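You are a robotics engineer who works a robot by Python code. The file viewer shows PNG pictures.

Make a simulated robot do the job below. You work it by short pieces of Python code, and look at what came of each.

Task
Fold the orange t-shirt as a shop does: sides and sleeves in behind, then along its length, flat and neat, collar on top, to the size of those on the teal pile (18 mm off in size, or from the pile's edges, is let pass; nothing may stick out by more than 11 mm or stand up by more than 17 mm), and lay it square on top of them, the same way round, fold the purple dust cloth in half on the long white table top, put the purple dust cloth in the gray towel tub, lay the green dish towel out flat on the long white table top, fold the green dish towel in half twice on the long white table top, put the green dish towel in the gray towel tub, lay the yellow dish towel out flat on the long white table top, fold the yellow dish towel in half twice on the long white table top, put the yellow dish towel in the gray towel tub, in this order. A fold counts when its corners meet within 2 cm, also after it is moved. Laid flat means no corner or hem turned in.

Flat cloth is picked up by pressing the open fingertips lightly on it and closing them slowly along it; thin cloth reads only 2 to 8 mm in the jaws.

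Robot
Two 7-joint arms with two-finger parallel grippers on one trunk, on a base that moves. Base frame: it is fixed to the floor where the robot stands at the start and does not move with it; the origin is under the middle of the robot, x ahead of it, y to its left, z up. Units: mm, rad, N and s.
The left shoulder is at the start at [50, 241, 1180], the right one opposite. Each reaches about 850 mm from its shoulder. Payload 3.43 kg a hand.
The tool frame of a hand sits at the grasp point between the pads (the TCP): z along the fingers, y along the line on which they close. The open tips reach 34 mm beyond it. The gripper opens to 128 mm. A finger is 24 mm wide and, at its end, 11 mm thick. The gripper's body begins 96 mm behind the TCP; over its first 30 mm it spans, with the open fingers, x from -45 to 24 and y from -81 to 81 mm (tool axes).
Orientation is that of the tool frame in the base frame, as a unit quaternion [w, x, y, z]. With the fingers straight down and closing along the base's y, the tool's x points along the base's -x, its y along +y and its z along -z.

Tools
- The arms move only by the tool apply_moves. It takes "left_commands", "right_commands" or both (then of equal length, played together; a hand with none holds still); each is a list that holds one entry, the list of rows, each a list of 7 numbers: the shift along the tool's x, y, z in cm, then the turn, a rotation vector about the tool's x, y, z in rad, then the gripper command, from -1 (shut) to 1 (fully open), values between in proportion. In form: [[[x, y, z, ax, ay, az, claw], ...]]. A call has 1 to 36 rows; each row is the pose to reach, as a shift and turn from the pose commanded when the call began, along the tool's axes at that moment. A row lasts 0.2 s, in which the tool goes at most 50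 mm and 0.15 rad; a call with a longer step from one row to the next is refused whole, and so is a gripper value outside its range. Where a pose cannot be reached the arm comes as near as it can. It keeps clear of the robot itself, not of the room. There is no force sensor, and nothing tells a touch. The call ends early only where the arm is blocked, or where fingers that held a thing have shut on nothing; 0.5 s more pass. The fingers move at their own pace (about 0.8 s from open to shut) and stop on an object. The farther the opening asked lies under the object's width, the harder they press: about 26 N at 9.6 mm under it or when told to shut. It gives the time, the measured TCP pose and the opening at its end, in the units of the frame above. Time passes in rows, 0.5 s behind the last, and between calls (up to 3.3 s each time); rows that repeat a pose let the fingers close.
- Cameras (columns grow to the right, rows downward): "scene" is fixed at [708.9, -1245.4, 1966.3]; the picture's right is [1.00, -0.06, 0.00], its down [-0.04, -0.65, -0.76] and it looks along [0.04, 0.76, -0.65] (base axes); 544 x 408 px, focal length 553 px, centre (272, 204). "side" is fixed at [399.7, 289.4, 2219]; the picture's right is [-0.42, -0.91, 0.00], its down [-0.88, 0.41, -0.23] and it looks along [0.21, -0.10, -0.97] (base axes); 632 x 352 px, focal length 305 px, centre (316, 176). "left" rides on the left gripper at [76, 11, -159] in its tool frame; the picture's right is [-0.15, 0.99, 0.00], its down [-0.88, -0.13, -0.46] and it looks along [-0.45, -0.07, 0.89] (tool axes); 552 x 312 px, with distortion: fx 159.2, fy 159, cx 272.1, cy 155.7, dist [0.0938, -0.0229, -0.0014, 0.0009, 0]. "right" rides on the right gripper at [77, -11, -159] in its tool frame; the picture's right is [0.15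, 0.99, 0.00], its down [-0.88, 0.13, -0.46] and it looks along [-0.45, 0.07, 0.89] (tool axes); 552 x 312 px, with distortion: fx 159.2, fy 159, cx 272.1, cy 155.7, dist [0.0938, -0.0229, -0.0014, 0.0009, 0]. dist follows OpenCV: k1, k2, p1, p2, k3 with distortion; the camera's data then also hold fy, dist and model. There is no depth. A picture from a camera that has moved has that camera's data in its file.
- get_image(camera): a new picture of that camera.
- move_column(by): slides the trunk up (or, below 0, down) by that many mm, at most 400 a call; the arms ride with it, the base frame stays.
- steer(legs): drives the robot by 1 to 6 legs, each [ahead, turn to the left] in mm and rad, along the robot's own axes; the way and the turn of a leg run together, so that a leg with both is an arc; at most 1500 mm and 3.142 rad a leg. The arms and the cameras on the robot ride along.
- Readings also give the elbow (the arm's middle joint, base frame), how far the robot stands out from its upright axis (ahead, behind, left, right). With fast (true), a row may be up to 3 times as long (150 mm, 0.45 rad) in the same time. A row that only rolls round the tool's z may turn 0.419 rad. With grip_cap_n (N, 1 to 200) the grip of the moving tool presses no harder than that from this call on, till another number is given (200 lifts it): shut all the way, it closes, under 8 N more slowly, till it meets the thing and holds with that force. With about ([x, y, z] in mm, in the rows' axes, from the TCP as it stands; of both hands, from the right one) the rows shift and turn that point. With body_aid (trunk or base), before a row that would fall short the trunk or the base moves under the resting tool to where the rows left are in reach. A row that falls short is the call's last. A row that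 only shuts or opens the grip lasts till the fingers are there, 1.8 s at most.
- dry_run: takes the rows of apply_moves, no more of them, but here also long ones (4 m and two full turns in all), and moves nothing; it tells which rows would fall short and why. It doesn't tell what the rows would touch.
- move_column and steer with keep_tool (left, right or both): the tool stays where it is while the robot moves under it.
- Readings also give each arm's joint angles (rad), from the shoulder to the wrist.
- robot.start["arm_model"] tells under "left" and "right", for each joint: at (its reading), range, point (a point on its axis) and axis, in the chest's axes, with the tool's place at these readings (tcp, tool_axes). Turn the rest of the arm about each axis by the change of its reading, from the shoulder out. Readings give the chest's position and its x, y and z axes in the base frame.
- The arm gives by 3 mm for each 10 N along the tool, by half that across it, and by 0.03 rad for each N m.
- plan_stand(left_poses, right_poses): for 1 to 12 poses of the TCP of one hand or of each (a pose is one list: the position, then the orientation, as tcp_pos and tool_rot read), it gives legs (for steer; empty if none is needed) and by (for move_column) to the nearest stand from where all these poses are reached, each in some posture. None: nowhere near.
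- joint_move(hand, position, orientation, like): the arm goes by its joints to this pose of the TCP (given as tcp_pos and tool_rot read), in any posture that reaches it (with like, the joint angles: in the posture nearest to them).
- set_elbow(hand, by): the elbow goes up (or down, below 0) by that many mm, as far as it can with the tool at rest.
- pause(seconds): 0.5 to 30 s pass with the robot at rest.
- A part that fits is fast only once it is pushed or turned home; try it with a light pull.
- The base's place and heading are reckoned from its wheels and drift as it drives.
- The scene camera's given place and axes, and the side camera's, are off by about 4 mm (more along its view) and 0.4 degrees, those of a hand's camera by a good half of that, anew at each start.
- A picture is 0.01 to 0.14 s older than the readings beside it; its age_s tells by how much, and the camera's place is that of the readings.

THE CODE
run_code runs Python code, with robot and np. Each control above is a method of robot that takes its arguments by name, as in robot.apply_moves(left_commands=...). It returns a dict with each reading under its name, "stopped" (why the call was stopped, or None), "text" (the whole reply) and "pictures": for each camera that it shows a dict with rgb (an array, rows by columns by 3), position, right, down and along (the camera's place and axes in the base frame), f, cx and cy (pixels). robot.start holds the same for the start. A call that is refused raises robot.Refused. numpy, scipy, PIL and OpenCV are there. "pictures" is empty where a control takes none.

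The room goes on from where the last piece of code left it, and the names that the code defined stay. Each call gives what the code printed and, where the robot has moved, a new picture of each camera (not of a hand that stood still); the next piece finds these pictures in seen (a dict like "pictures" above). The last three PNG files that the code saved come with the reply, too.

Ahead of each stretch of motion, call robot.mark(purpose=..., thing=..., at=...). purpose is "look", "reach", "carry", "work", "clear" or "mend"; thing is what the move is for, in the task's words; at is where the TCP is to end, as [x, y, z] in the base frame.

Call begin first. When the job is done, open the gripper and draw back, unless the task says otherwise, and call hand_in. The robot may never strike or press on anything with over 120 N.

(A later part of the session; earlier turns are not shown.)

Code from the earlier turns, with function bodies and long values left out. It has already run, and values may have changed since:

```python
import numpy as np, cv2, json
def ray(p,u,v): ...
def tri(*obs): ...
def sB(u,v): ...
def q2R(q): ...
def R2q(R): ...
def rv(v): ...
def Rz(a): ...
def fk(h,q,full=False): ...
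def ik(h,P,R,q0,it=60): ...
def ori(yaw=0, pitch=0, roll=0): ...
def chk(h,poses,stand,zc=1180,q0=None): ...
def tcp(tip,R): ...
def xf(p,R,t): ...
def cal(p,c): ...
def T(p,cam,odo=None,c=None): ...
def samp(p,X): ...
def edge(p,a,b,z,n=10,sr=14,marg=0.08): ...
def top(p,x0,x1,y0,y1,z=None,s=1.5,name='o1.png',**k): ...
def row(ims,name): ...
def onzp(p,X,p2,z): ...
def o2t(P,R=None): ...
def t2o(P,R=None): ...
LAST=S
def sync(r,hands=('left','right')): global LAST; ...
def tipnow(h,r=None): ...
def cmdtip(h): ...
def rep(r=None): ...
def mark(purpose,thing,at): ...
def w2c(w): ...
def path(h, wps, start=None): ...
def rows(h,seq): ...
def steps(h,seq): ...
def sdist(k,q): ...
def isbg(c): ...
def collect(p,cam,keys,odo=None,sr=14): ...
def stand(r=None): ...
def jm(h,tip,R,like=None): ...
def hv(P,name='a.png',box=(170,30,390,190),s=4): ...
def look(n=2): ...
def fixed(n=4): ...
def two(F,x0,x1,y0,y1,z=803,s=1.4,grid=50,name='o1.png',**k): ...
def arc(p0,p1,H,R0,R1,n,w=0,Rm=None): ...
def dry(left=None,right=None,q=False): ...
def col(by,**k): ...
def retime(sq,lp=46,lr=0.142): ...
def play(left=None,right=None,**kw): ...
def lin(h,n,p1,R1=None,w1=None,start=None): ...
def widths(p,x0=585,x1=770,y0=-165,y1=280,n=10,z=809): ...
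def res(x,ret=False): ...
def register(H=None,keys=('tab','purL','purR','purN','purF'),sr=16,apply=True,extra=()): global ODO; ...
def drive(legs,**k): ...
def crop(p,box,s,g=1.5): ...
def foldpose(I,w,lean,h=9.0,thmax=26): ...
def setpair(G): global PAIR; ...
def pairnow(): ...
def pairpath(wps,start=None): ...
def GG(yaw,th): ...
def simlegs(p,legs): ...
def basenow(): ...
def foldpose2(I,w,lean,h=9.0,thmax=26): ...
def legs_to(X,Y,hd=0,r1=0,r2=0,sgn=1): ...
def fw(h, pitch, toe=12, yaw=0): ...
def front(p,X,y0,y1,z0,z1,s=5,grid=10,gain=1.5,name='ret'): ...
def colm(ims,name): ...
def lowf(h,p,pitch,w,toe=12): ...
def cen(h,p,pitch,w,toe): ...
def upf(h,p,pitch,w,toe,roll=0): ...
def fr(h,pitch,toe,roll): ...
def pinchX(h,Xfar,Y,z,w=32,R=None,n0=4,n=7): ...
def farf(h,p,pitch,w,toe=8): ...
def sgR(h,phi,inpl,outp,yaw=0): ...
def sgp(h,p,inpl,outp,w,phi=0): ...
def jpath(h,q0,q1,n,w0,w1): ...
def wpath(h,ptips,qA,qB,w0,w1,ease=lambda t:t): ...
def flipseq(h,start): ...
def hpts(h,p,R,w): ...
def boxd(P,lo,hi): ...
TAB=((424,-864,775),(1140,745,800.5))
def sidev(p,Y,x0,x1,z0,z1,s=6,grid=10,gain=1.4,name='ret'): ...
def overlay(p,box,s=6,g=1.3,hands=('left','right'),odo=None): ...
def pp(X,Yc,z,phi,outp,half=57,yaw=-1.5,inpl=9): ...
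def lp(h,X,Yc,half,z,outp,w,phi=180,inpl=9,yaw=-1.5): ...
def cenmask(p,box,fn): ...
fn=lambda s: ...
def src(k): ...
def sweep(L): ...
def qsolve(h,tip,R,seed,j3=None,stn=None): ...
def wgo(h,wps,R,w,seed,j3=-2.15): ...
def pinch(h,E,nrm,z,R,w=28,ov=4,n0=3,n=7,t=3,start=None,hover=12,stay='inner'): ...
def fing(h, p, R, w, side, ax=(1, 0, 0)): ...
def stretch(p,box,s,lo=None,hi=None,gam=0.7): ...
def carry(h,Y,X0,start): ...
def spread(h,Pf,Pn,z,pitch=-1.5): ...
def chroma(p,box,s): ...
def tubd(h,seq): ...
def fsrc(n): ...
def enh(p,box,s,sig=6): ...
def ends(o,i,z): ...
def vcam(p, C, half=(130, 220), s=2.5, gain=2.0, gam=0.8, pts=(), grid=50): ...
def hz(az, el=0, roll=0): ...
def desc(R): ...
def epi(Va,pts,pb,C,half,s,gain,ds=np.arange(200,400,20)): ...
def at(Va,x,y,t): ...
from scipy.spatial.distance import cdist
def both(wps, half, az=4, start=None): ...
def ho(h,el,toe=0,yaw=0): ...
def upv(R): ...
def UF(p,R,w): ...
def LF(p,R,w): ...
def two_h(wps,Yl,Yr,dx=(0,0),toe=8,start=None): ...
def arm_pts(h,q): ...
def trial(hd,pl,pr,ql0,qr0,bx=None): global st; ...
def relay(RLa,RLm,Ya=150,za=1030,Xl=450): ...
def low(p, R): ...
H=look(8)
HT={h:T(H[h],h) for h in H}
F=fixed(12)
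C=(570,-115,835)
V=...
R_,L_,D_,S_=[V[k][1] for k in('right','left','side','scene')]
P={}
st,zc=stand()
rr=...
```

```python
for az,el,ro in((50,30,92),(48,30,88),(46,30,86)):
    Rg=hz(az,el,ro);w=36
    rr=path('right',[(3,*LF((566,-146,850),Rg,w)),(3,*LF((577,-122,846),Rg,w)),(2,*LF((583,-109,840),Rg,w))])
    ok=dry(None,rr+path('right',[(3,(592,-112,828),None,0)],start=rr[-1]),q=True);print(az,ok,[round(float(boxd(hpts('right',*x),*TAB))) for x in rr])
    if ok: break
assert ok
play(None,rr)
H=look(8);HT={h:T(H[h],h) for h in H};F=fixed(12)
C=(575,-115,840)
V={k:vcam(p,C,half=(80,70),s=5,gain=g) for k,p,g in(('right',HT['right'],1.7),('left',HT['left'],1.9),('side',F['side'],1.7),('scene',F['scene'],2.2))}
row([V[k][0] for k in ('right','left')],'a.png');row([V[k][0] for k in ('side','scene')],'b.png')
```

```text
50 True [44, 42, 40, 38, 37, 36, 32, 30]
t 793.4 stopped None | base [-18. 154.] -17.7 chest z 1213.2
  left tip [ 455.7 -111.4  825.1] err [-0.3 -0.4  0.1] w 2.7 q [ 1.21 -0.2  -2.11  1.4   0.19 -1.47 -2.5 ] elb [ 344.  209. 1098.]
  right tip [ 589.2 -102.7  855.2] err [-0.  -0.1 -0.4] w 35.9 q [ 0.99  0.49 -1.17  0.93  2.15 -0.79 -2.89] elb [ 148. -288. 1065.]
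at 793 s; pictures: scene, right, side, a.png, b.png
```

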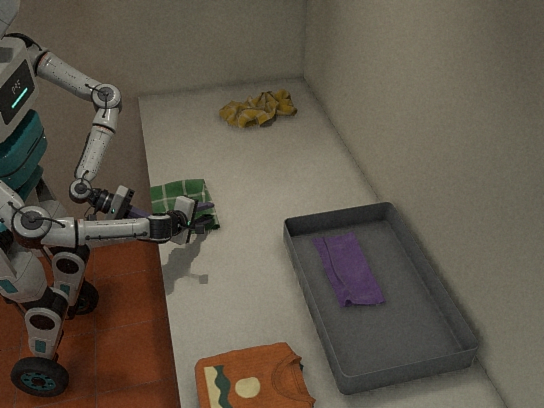

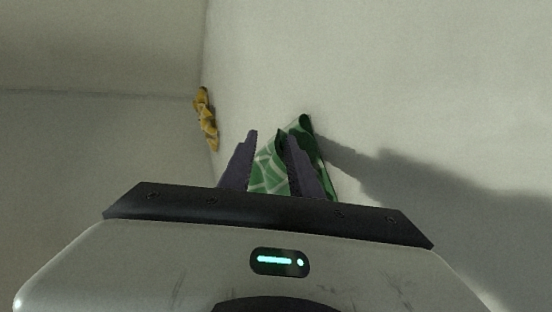

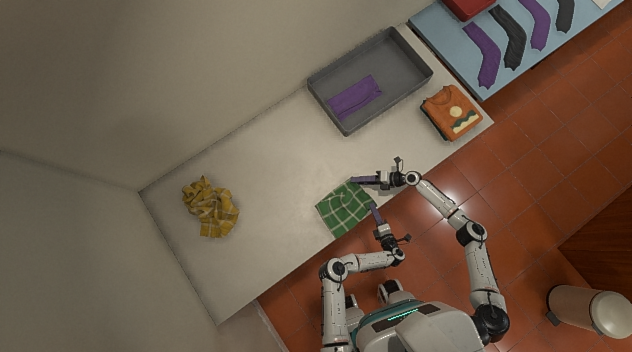

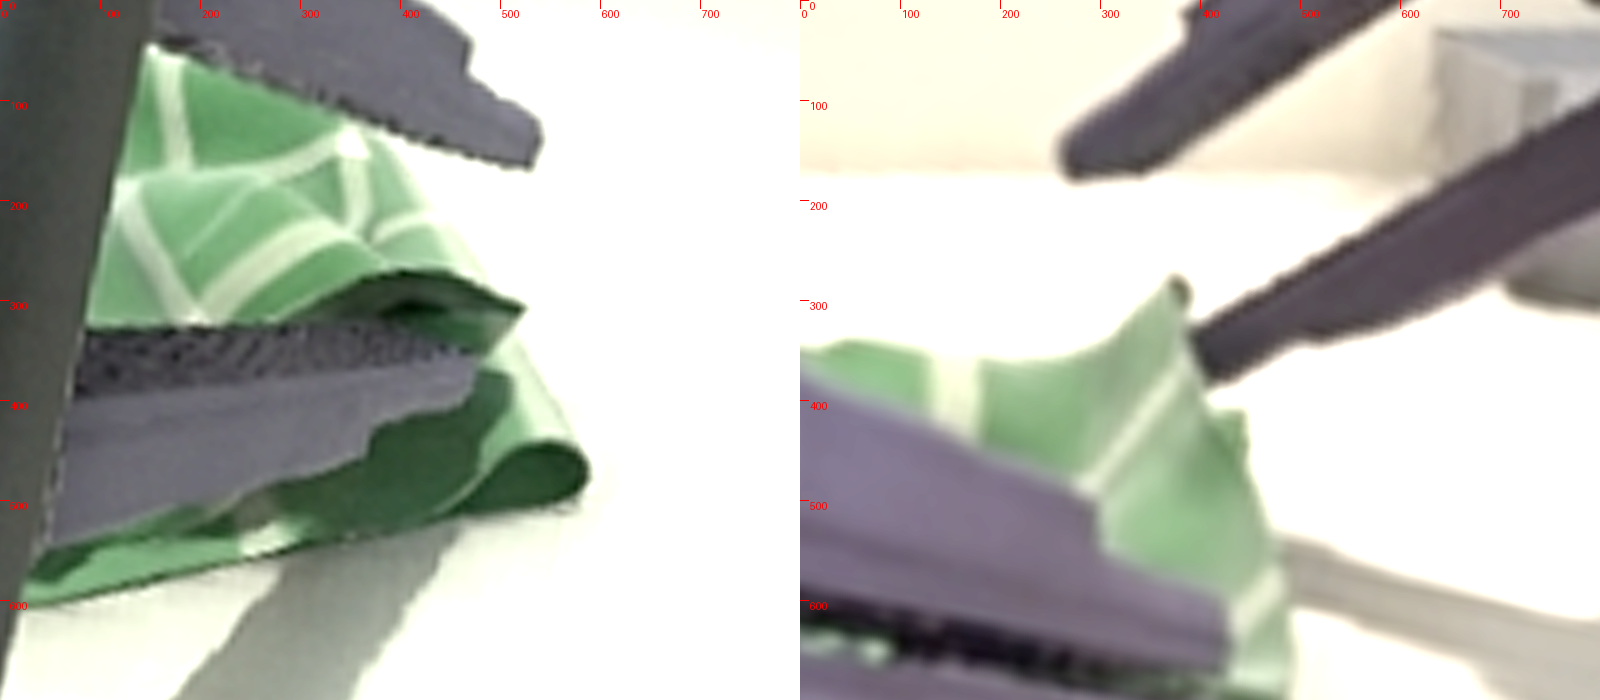

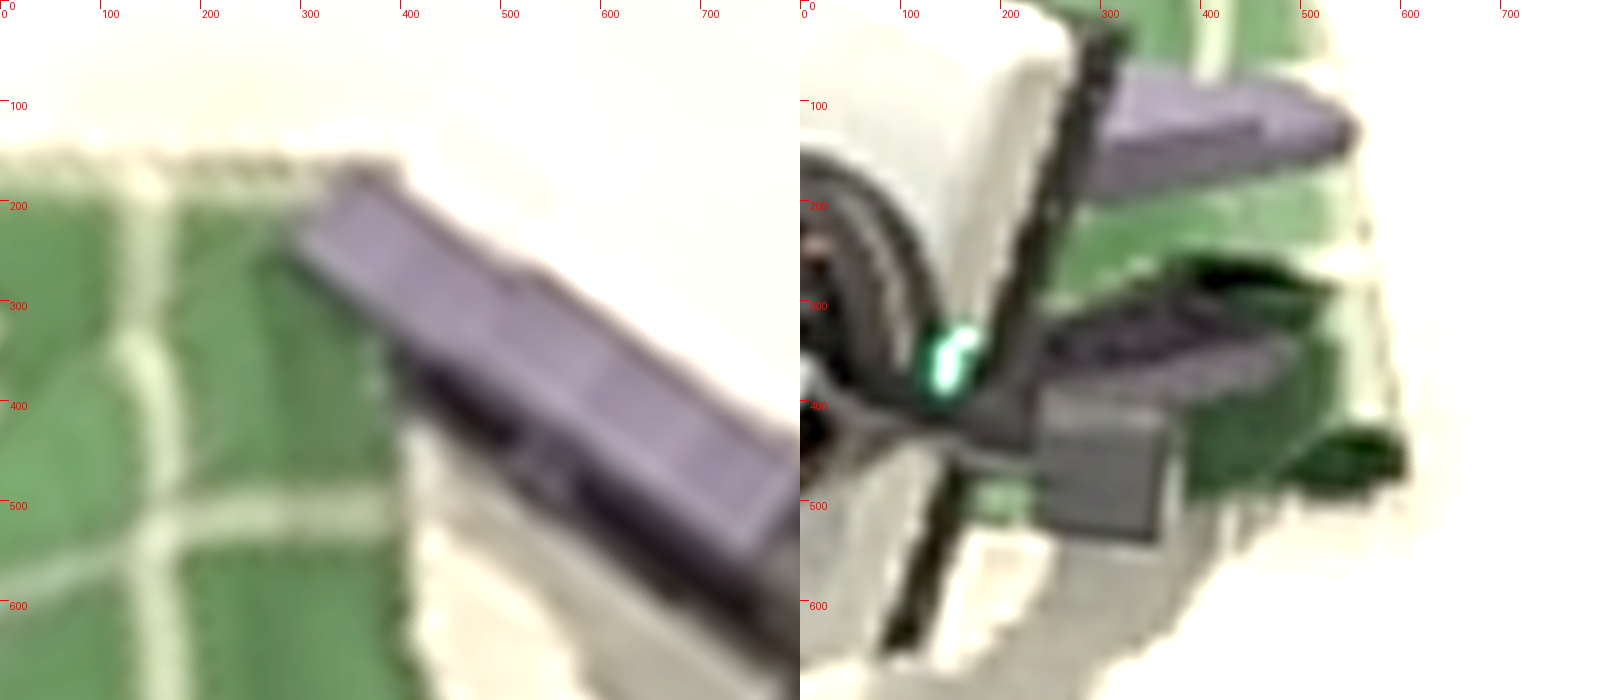

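```python
e=np.array([585,-105,843.])
rr=[LF((584,-107,840.5),Rg,28),LF((585,-106,841),Rg,20),LF(e,Rg,12),(LF(e,Rg,6)[0],Rg,0),(LF(e,Rg,3)[0],Rg,0)];rr+=[rr[-1]]*2
play(None,rr)
H=look(8);HT={h:T(H[h],h) for h in H};F=fixed(12)
V={k:vcam(p,C,half=(80,70),s=5,gain=g) for k,p,g in(('right',HT['right'],1.7),('left',HT['left'],1.9),('side',F['side'],1.7),('scene',F['scene'],2.2))}
row([V[k][0] for k in ('right','left')],'a.png');row([V[k][0] for k in ('side','scene')],'b.png')
```

```text
t 794.9 stopped None | base [-18. 154.] -17.7 chest z 1213.2
  left tip [ 455.7 -111.4  825.1] err [-0.3 -0.4  0.1] w 2.7 q [ 1.21 -0.2  -2.11  1.4   0.19 -1.47 -2.5 ] elb [ 344.  209. 1098.]
  right tip [ 585.2 -105.3  843.6] err [-0.3 -0.9 -0.7] w 1.9 q [ 0.96  0.48 -1.15  0.91  2.15 -0.79 -2.92] elb [ 145. -286. 1059.]
at 795 s; pictures: scene, right, side, a.png, b.png
```

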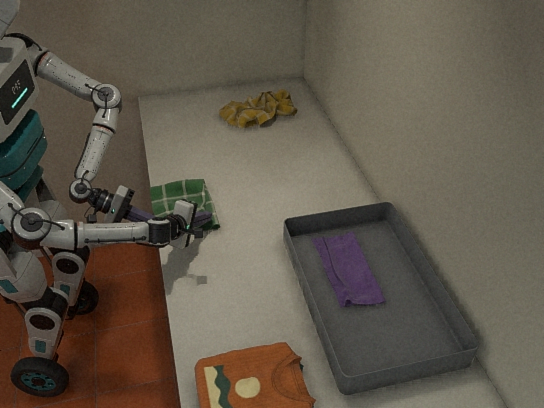

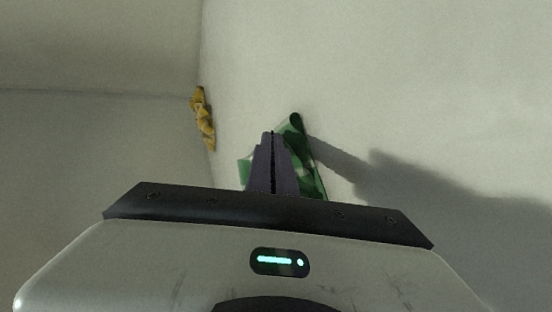

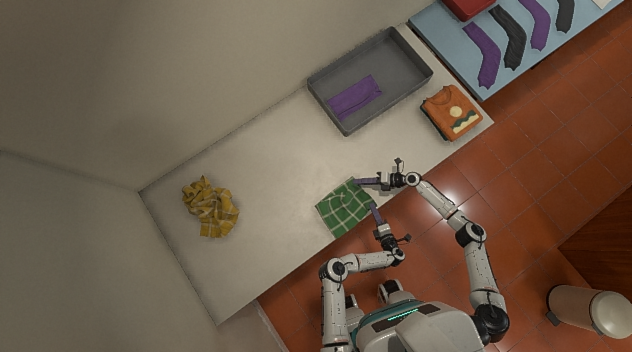

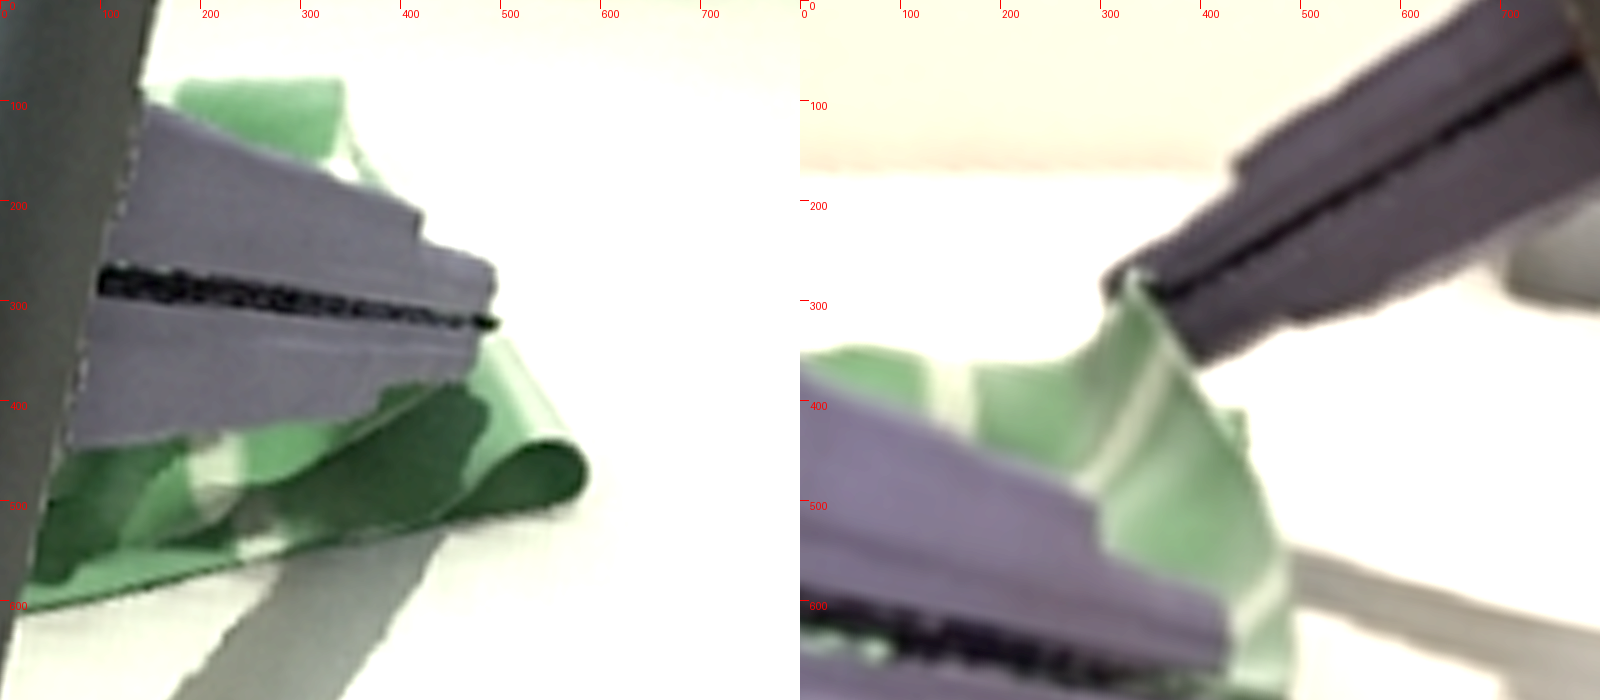

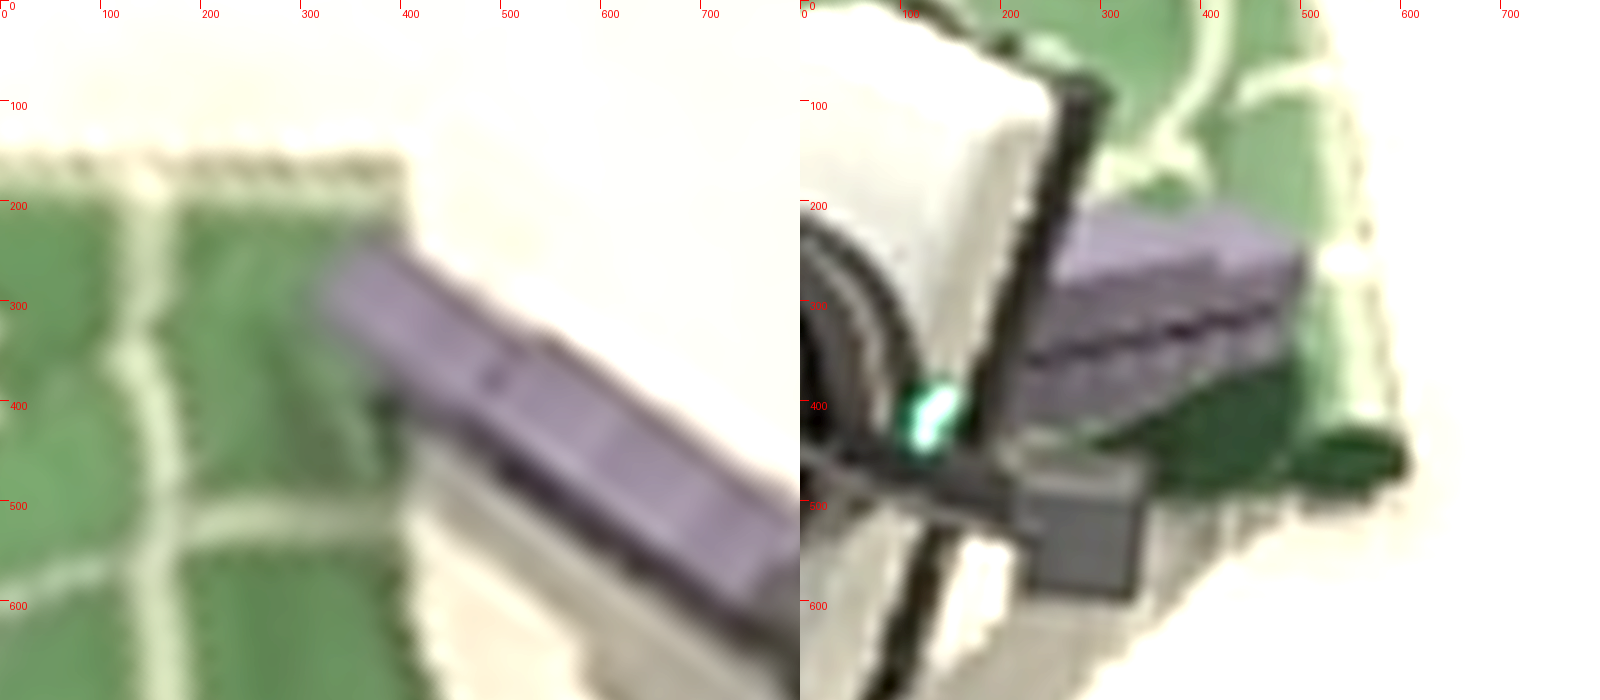

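```python
l=path('left',[(5,(452,20,965),hz(-10,27,62),0),(5,(450,135,1044),hz(2,28,45),0),(2,(449,158,1028),hz(2,28,45),0)])
rr=path('right',[(5,(589,24,974),hz(36,42,52),0),(5,(589,137,1053),hz(20,50,22),0),(2,(588,160,1037),hz(18,50,18),0)])
print(min(round(cdist(hpts('left',*a),hpts('right',*b)).min()) for a,b in zip(l,rr)),[round(np.linalg.norm(a[0]-b[0])) for a,b in zip(l,rr)])
assert dry(l,rr)
mark('mend','green dish towel second fold',(420,157,1044))
play(l,rr)
H=look(6);HT={h:T(H[h],h) for h in H};F=fixed(8)
row([stretch(H['left'],(200,30,420,190),4.5,3,120),stretch(H['right'],(190,70,370,190),4.5,3,130)],'a.png')
row([top(F['side'],380,660,-200,260,z=805,s=2.2,name='ret',grid=50,gain=1.7),stretch(F['scene'],(120,80,240,250),5,10,150)],'b.png')
```

```text
59 [132, 133, 135, 136, 137, 138, 138, 139, 139, 139, 139, 139]
left steps (np.float64(49.1), 0.12) right steps (np.float64(50.2), 0.162) every row is in reach
t 798.0 stopped None | base [-18. 154.] -17.7 chest z 1212.8
  left tip [ 449.2  157.4 1028.1] err [ 0.2 -0.6  0.1] w 2.7 q [ 1.95  0.2  -2.1   2.43  0.88 -1.92 -1.36] elb [ 392.  323. 1317.]
  right tip [ 588.2  159.7 1036.7] err [ 0.2 -0.3 -0.3] w 1.9 q [ 1.75 -0.06 -1.7   1.32  1.24 -1.   -1.9 ] elb [ 259. -146. 1265.]
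at 798 s; pictures: scene, right, left, side, a.png, b.png
```

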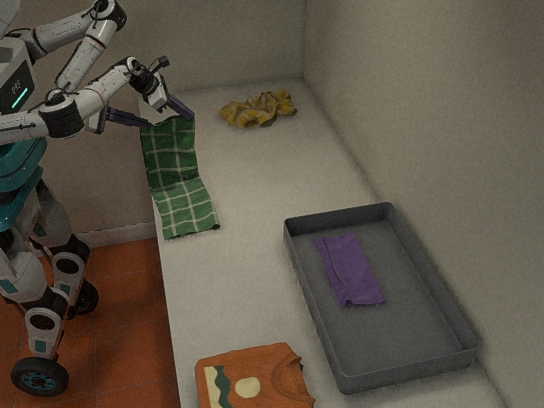

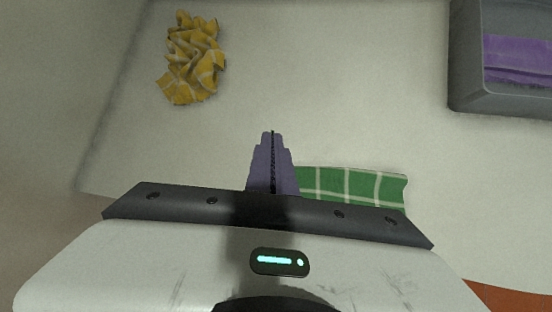

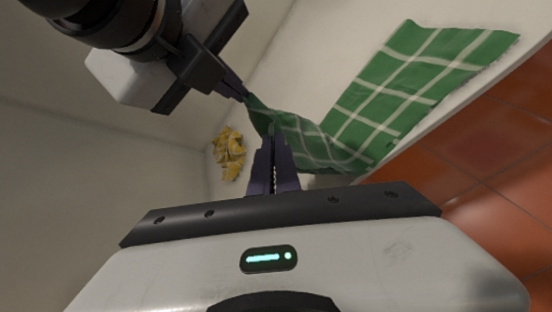

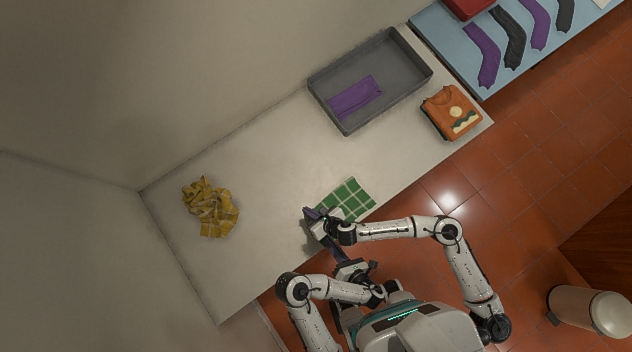

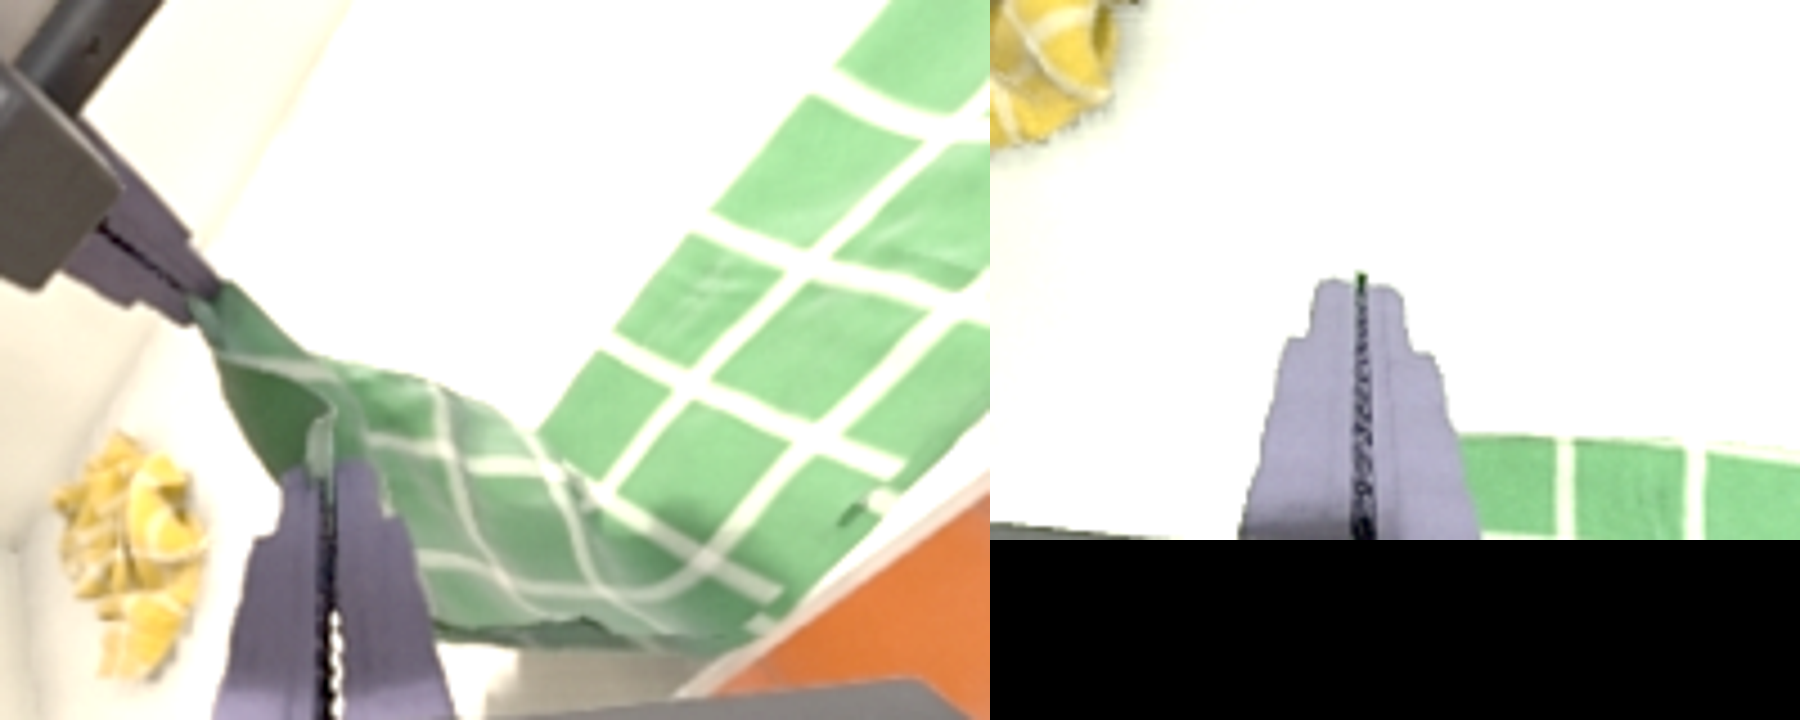

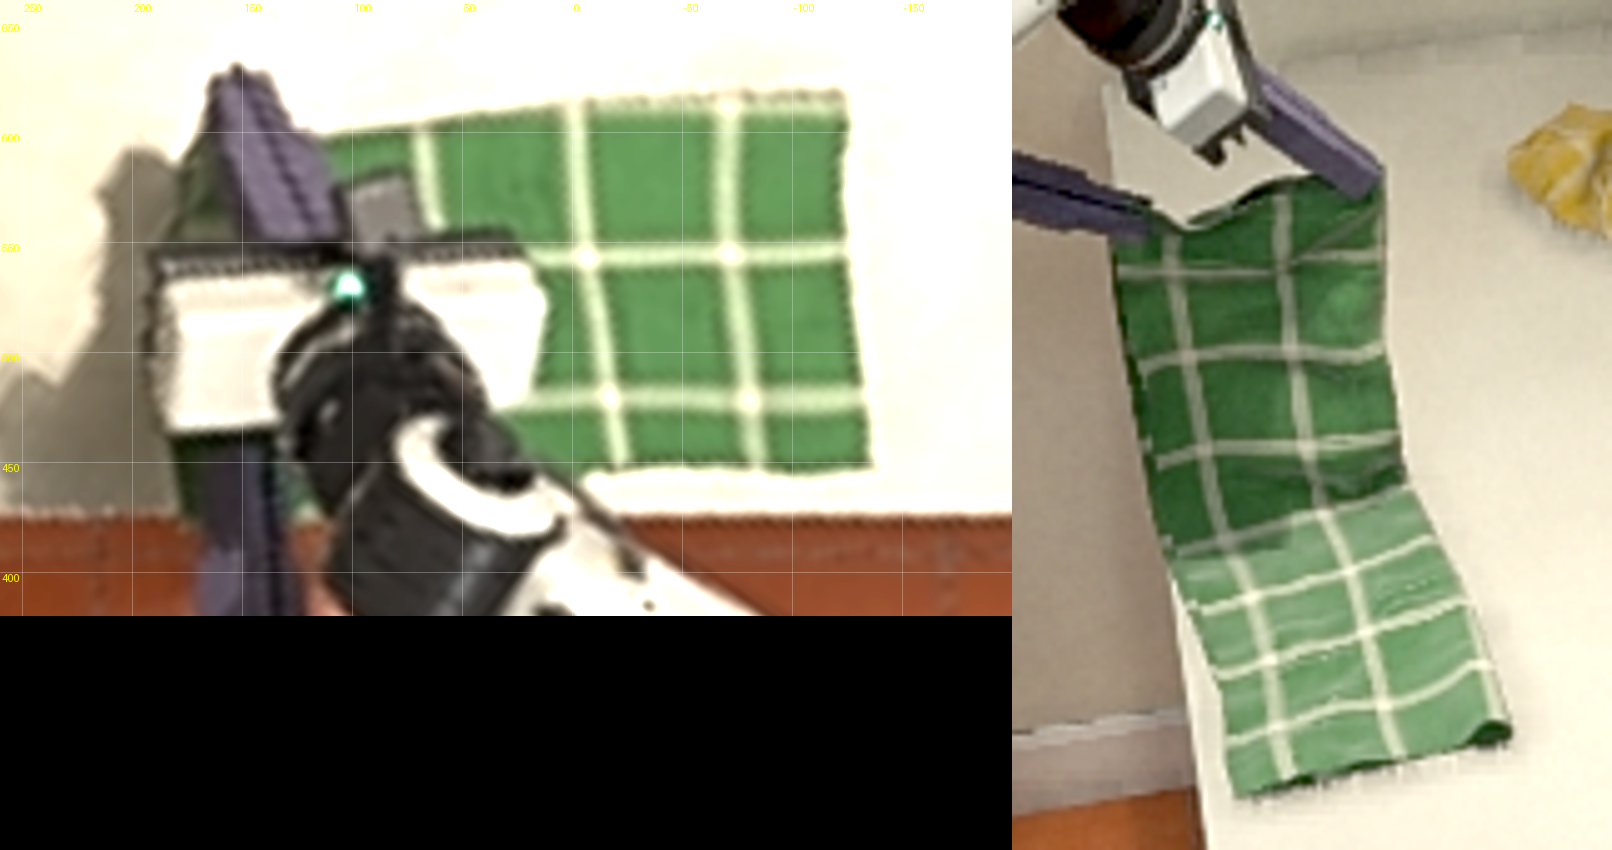

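```python
RRe=hz(46,31,86)
l=path('left',[(5,(451,35,922),hz(-10,27,66),0),(4,(455,-62,854),hz(-17,28,78),0),(2,(456,-100,832),hz(-20,28,82),0)])
rr=path('right',[(5,(593,40,932),hz(33,42,54),0),(4,(598,-56,864),hz(43,34,78),0),(2,(599,-96,840),RRe,0)])
print(min(round(cdist(hpts('left',*a),hpts('right',*b)).min()) for a,b in zip(l,rr)),round(float(boxd(hpts('right',*rr[-1]),*TAB))),round(float(boxd(hpts('left',*l[-1]),*TAB))))
assert dry(l+path('left',[(2,(457,-116,824),None,0)],start=l[-1]),rr+path('right',[(2,(601,-114,832),None,0)],start=rr[-1]))
mark('work','green dish towel second fold',(429,-104,841))
play(l,rr)
H=look(6);HT={h:T(H[h],h) for h in H};F=fixed(8)
row([stretch(H['left'],(210,70,350,190),6,3,140),stretch(H['right'],(190,70,350,200),5.5,3,150)],'a.png')
row([top(F['side'],380,660,-200,200,z=815,s=2.4,name='ret',grid=50,gain=1.7),stretch(F['scene'],(130,150,240,250),7,10,150)],'b.png')
```

```text
61 29 20
left steps (np.float64(41.5), 0.13) right steps (np.float64(44.0), 0.13) every row is in reach
t 801.5 stopped None | base [-18. 154.] -17.7 chest z 1212.9
  left tip [ 457.5 -100.6  831.7] err [ 1.5 -0.6 -0.3] w 2.7 q [ 1.28 -0.2  -2.16  1.46  0.25 -1.49 -2.44] elb [ 350.  208. 1116.]
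  right tip [597.5 -98.2 839.2] err [-1.5 -2.2 -0.8] w 1.9 q [ 0.99  0.48 -1.23  0.95  2.14 -0.68 -2.93] elb [ 148. -285. 1062.]
at 801 s; pictures: scene, right, left, side, a.png, b.png
```

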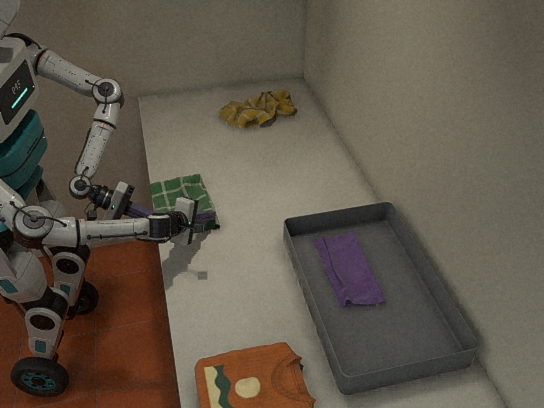

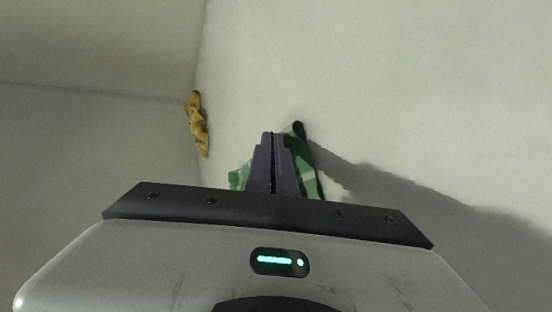

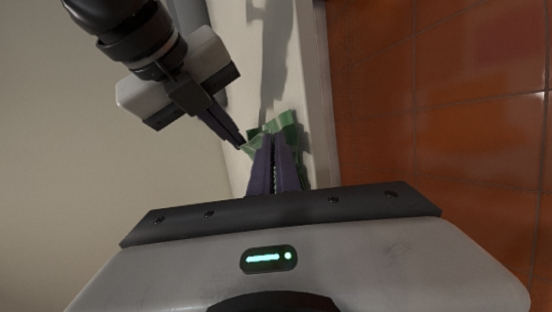

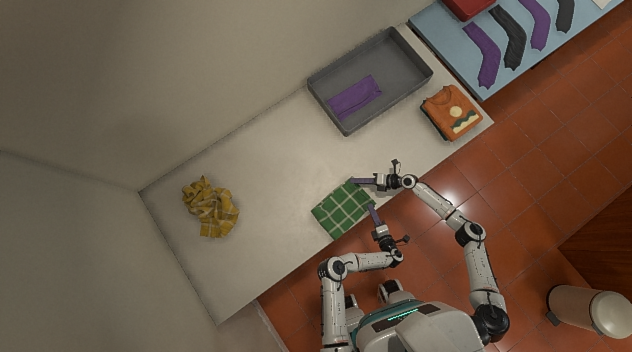

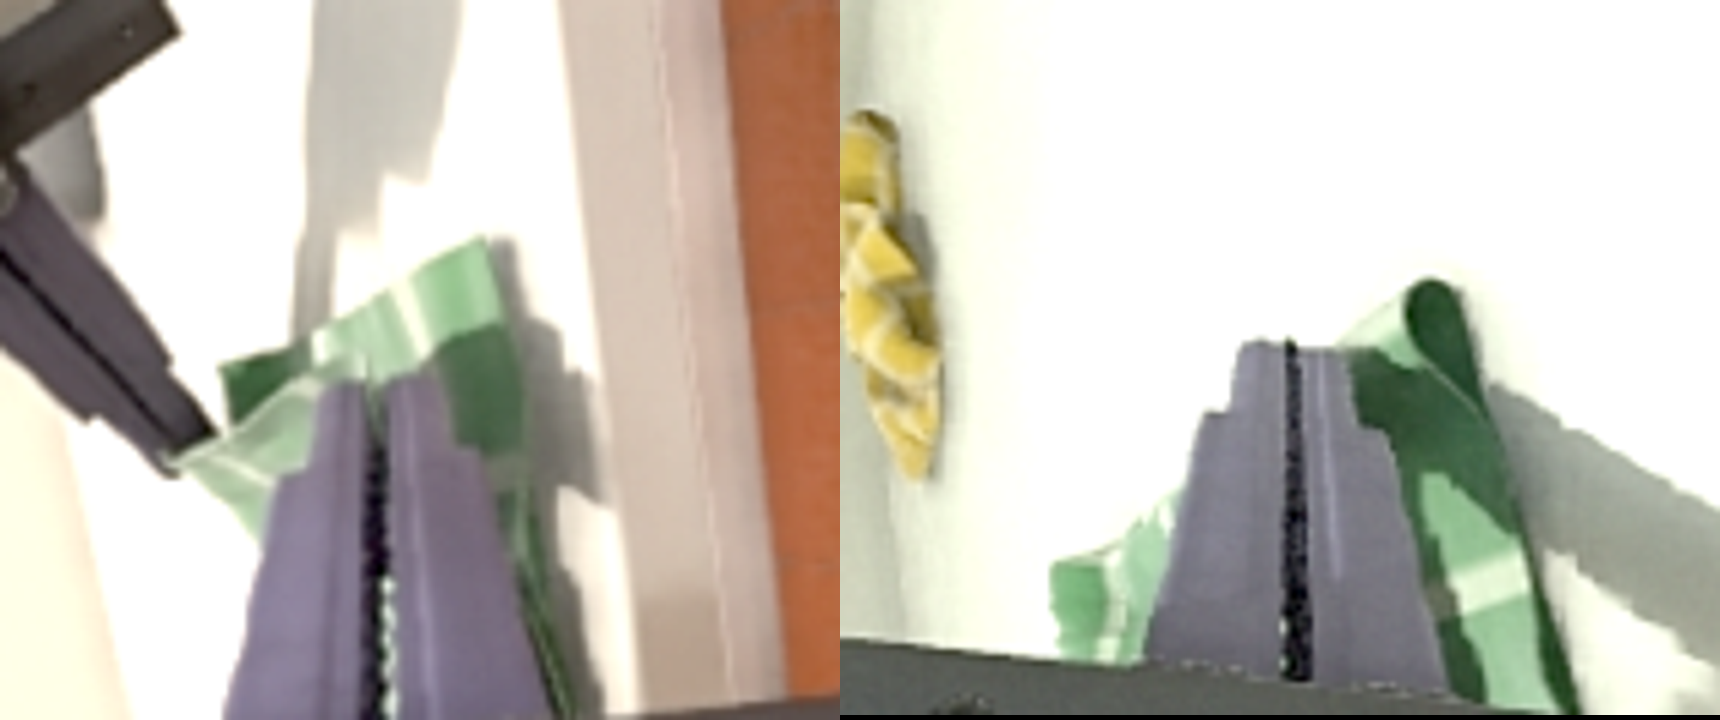

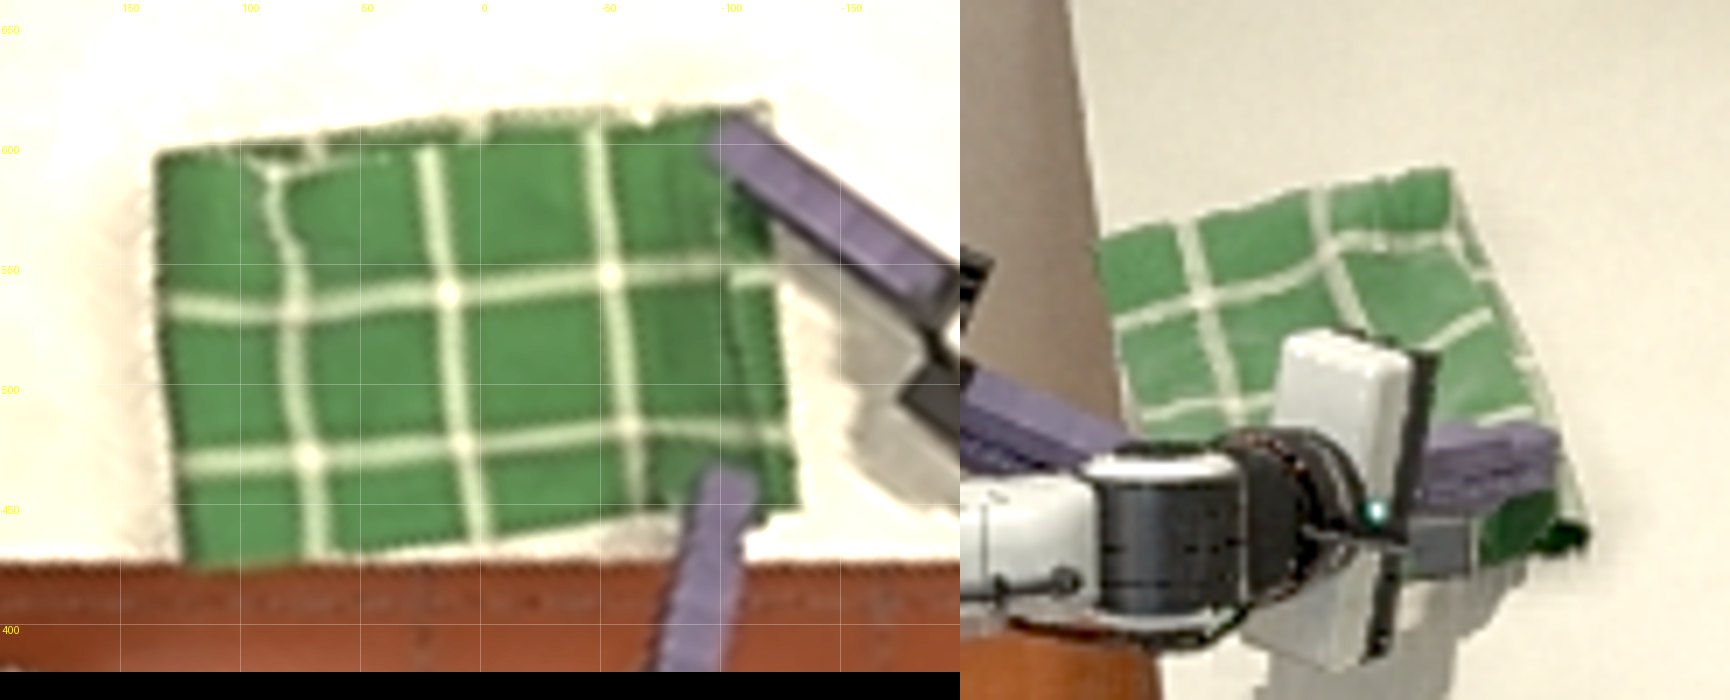

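```python
H=look(10);HT={h:T(H[h],h) for h in H};F=fixed(12)
row([top(HT['left'],410,520,-170,-70,z=803,s=7,name='ret',grid=10,gain=2.0),top(F['side'],410,520,-170,-70,z=803,s=7,name='ret',grid=10,gain=1.6)],'a.png')
```

```text
at 801 s; pictures: a.png
```

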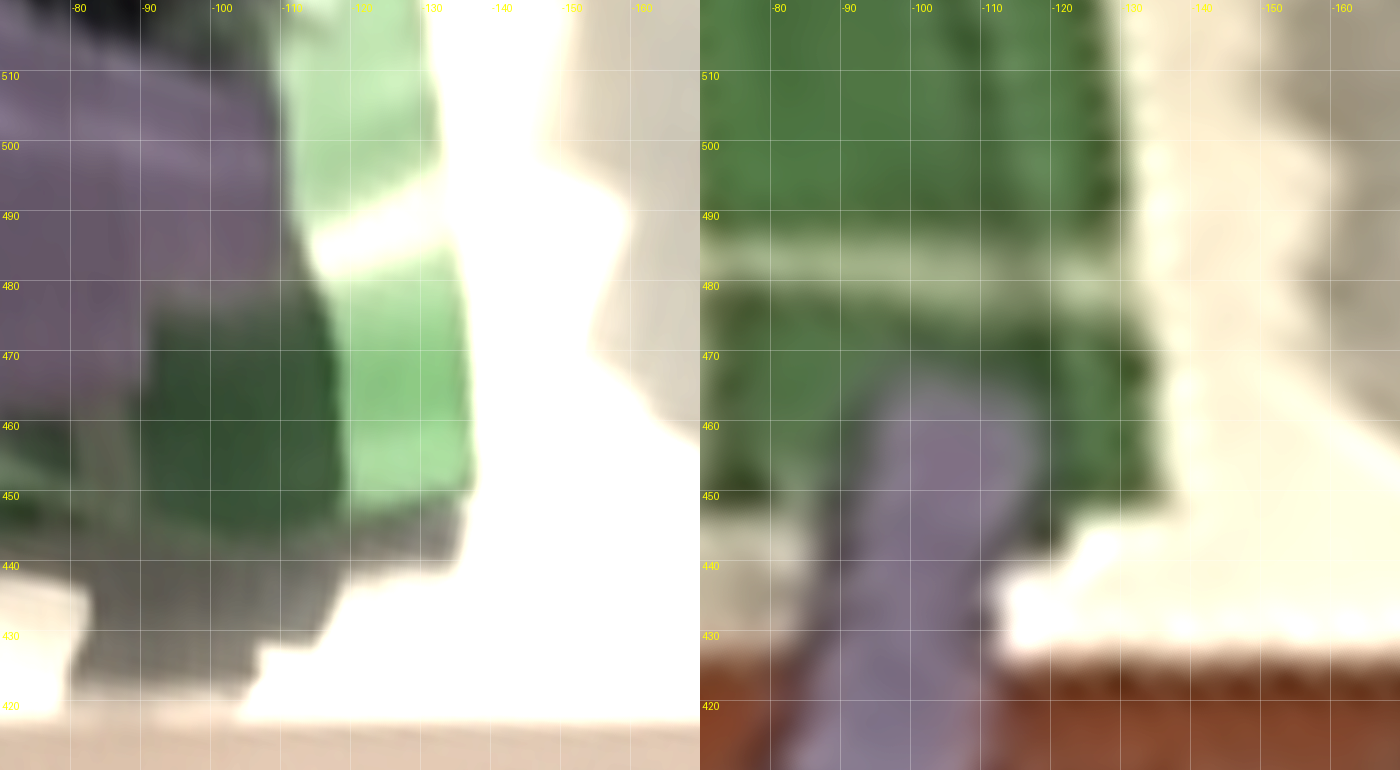

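```python
RL=hz(-20,28,82)
l=path('left',[(4,(465,-118,824),RL,0)]);rr=path('right',[(4,(605,-113,832),RRe,0)])
assert dry(l,rr)
play(l,rr,show=False)
pl,pr=cmdtip('left')[0],cmdtip('right')[0]
def rel(h,p,R,outs):
    p=np.array(p,float)
    s=[LF(p,R,6)[:2]+(18,),LF(p,R,12)[:2]+(18,),LF(p,R,16)[:2]+(18,),LF(p,R,18)]
    return s+path(h,[(n,*LF(p+np.array(d,float),R,w)) for n,d,w in outs],start=s[-1])
l=rel('left',pl,RL,[(4,(-28,4,0),24),(3,(-62,14,14),40)])
rr=rel('right',pr,RRe,[(4,(-4,-26,0),24),(3,(-22,-56,22),40)])
print([round(float(boxd(hpts('left',*x),*TAB))) for x in l],[round(float(boxd(hpts('right',*x),*TAB))) for x in rr])
H=look(6);HT={h:T(H[h],h) for h in H};F=fixed(8)
row([top(F['side'],380,660,-200,200,z=815,s=2.4,name='ret',grid=50,gain=1.7),stretch(F['scene'],(130,150,240,250),7,10,150)],'b.png')
print(dry(l,rr))
```

```text
left steps (np.float64(7.4), 0.0) right steps (np.float64(6.8), 0.0) every row is in reach
[7, 10, 12, 12, 12, 12, 12, 12, 16, 28, 35] [16, 19, 21, 21, 21, 21, 21, 21, 27, 38, 43]
left steps (np.float64(16.7), 0.0) right steps (np.float64(19.0), 0.0) every row is in reach
True
at 803 s; pictures: scene, right, left, side, b.png
```

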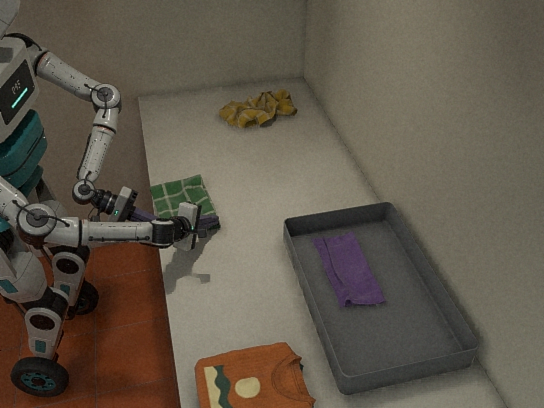

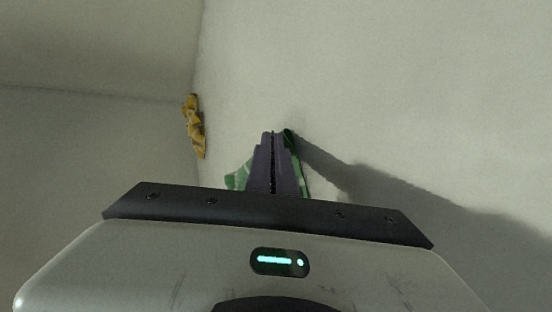

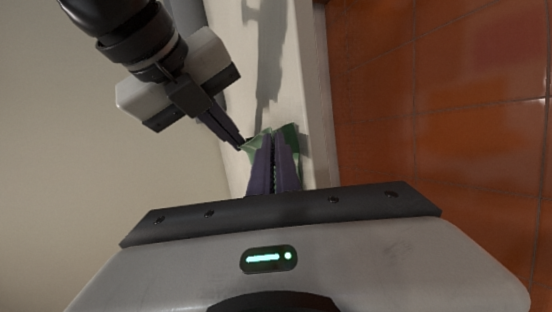

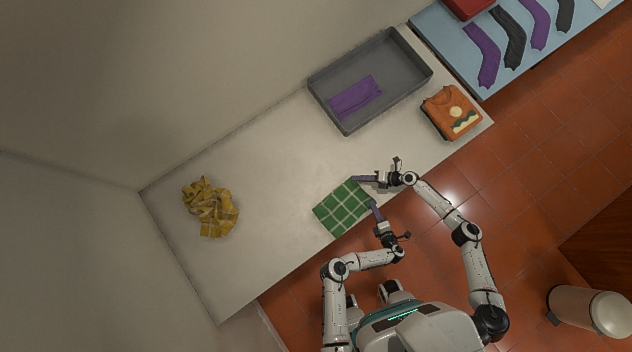

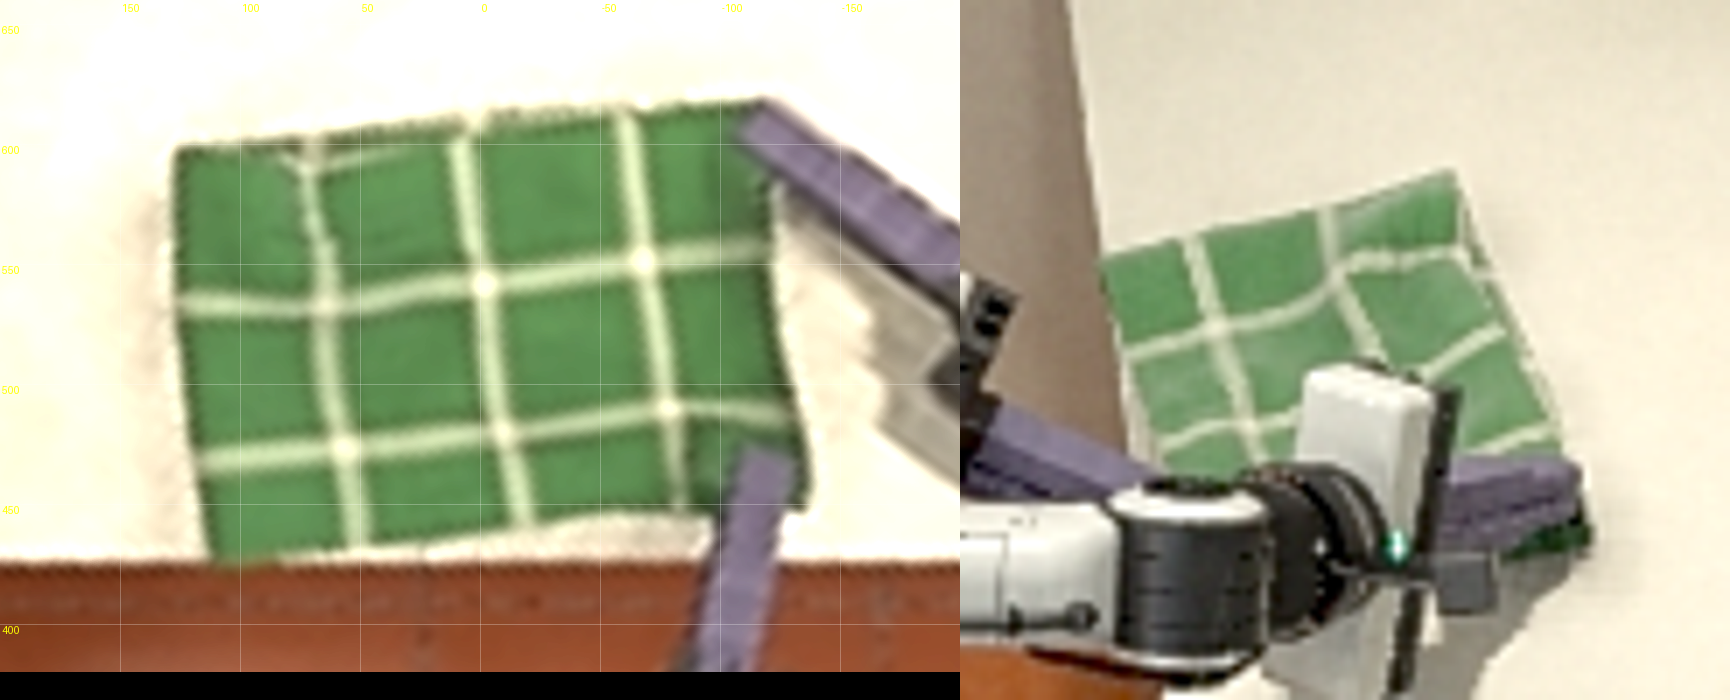

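```python
mark('clear','green dish towel',tcp(*l[-1][:2]))
play(l,rr)
H=look(8);HT={h:T(H[h],h) for h in H};F=fixed(10)
row([stretch(H['left'],(215,75,345,190),6.5,3,140),stretch(H['right'],(200,80,340,200),6.2,3,150)],'a.png')
row([top(F['side'],380,660,-200,200,z=810,s=2.4,name='ret',grid=50,gain=1.7),stretch(F['scene'],(130,150,240,250),7,10,150)],'b.png')
```

```text
t 805.6 stopped None | base [-18. 154.] -17.7 chest z 1213.0
  left tip [ 412.5 -104.7  855.4] err [-0.2 -0.1 -0.1] w 39.8 q [ 1.25 -0.22 -2.08  1.56  0.24 -1.64 -2.49] elb [ 343.  202. 1109.]
  right tip [ 588.7 -161.4  870.8] err [-0.4 -0.7 -0.3] w 39.8 q [ 0.98  0.55 -1.05  0.92  2.06 -0.86 -2.94] elb [ 134. -302. 1068.]
at 806 s; pictures: scene, right, left, side, a.png, b.png
```

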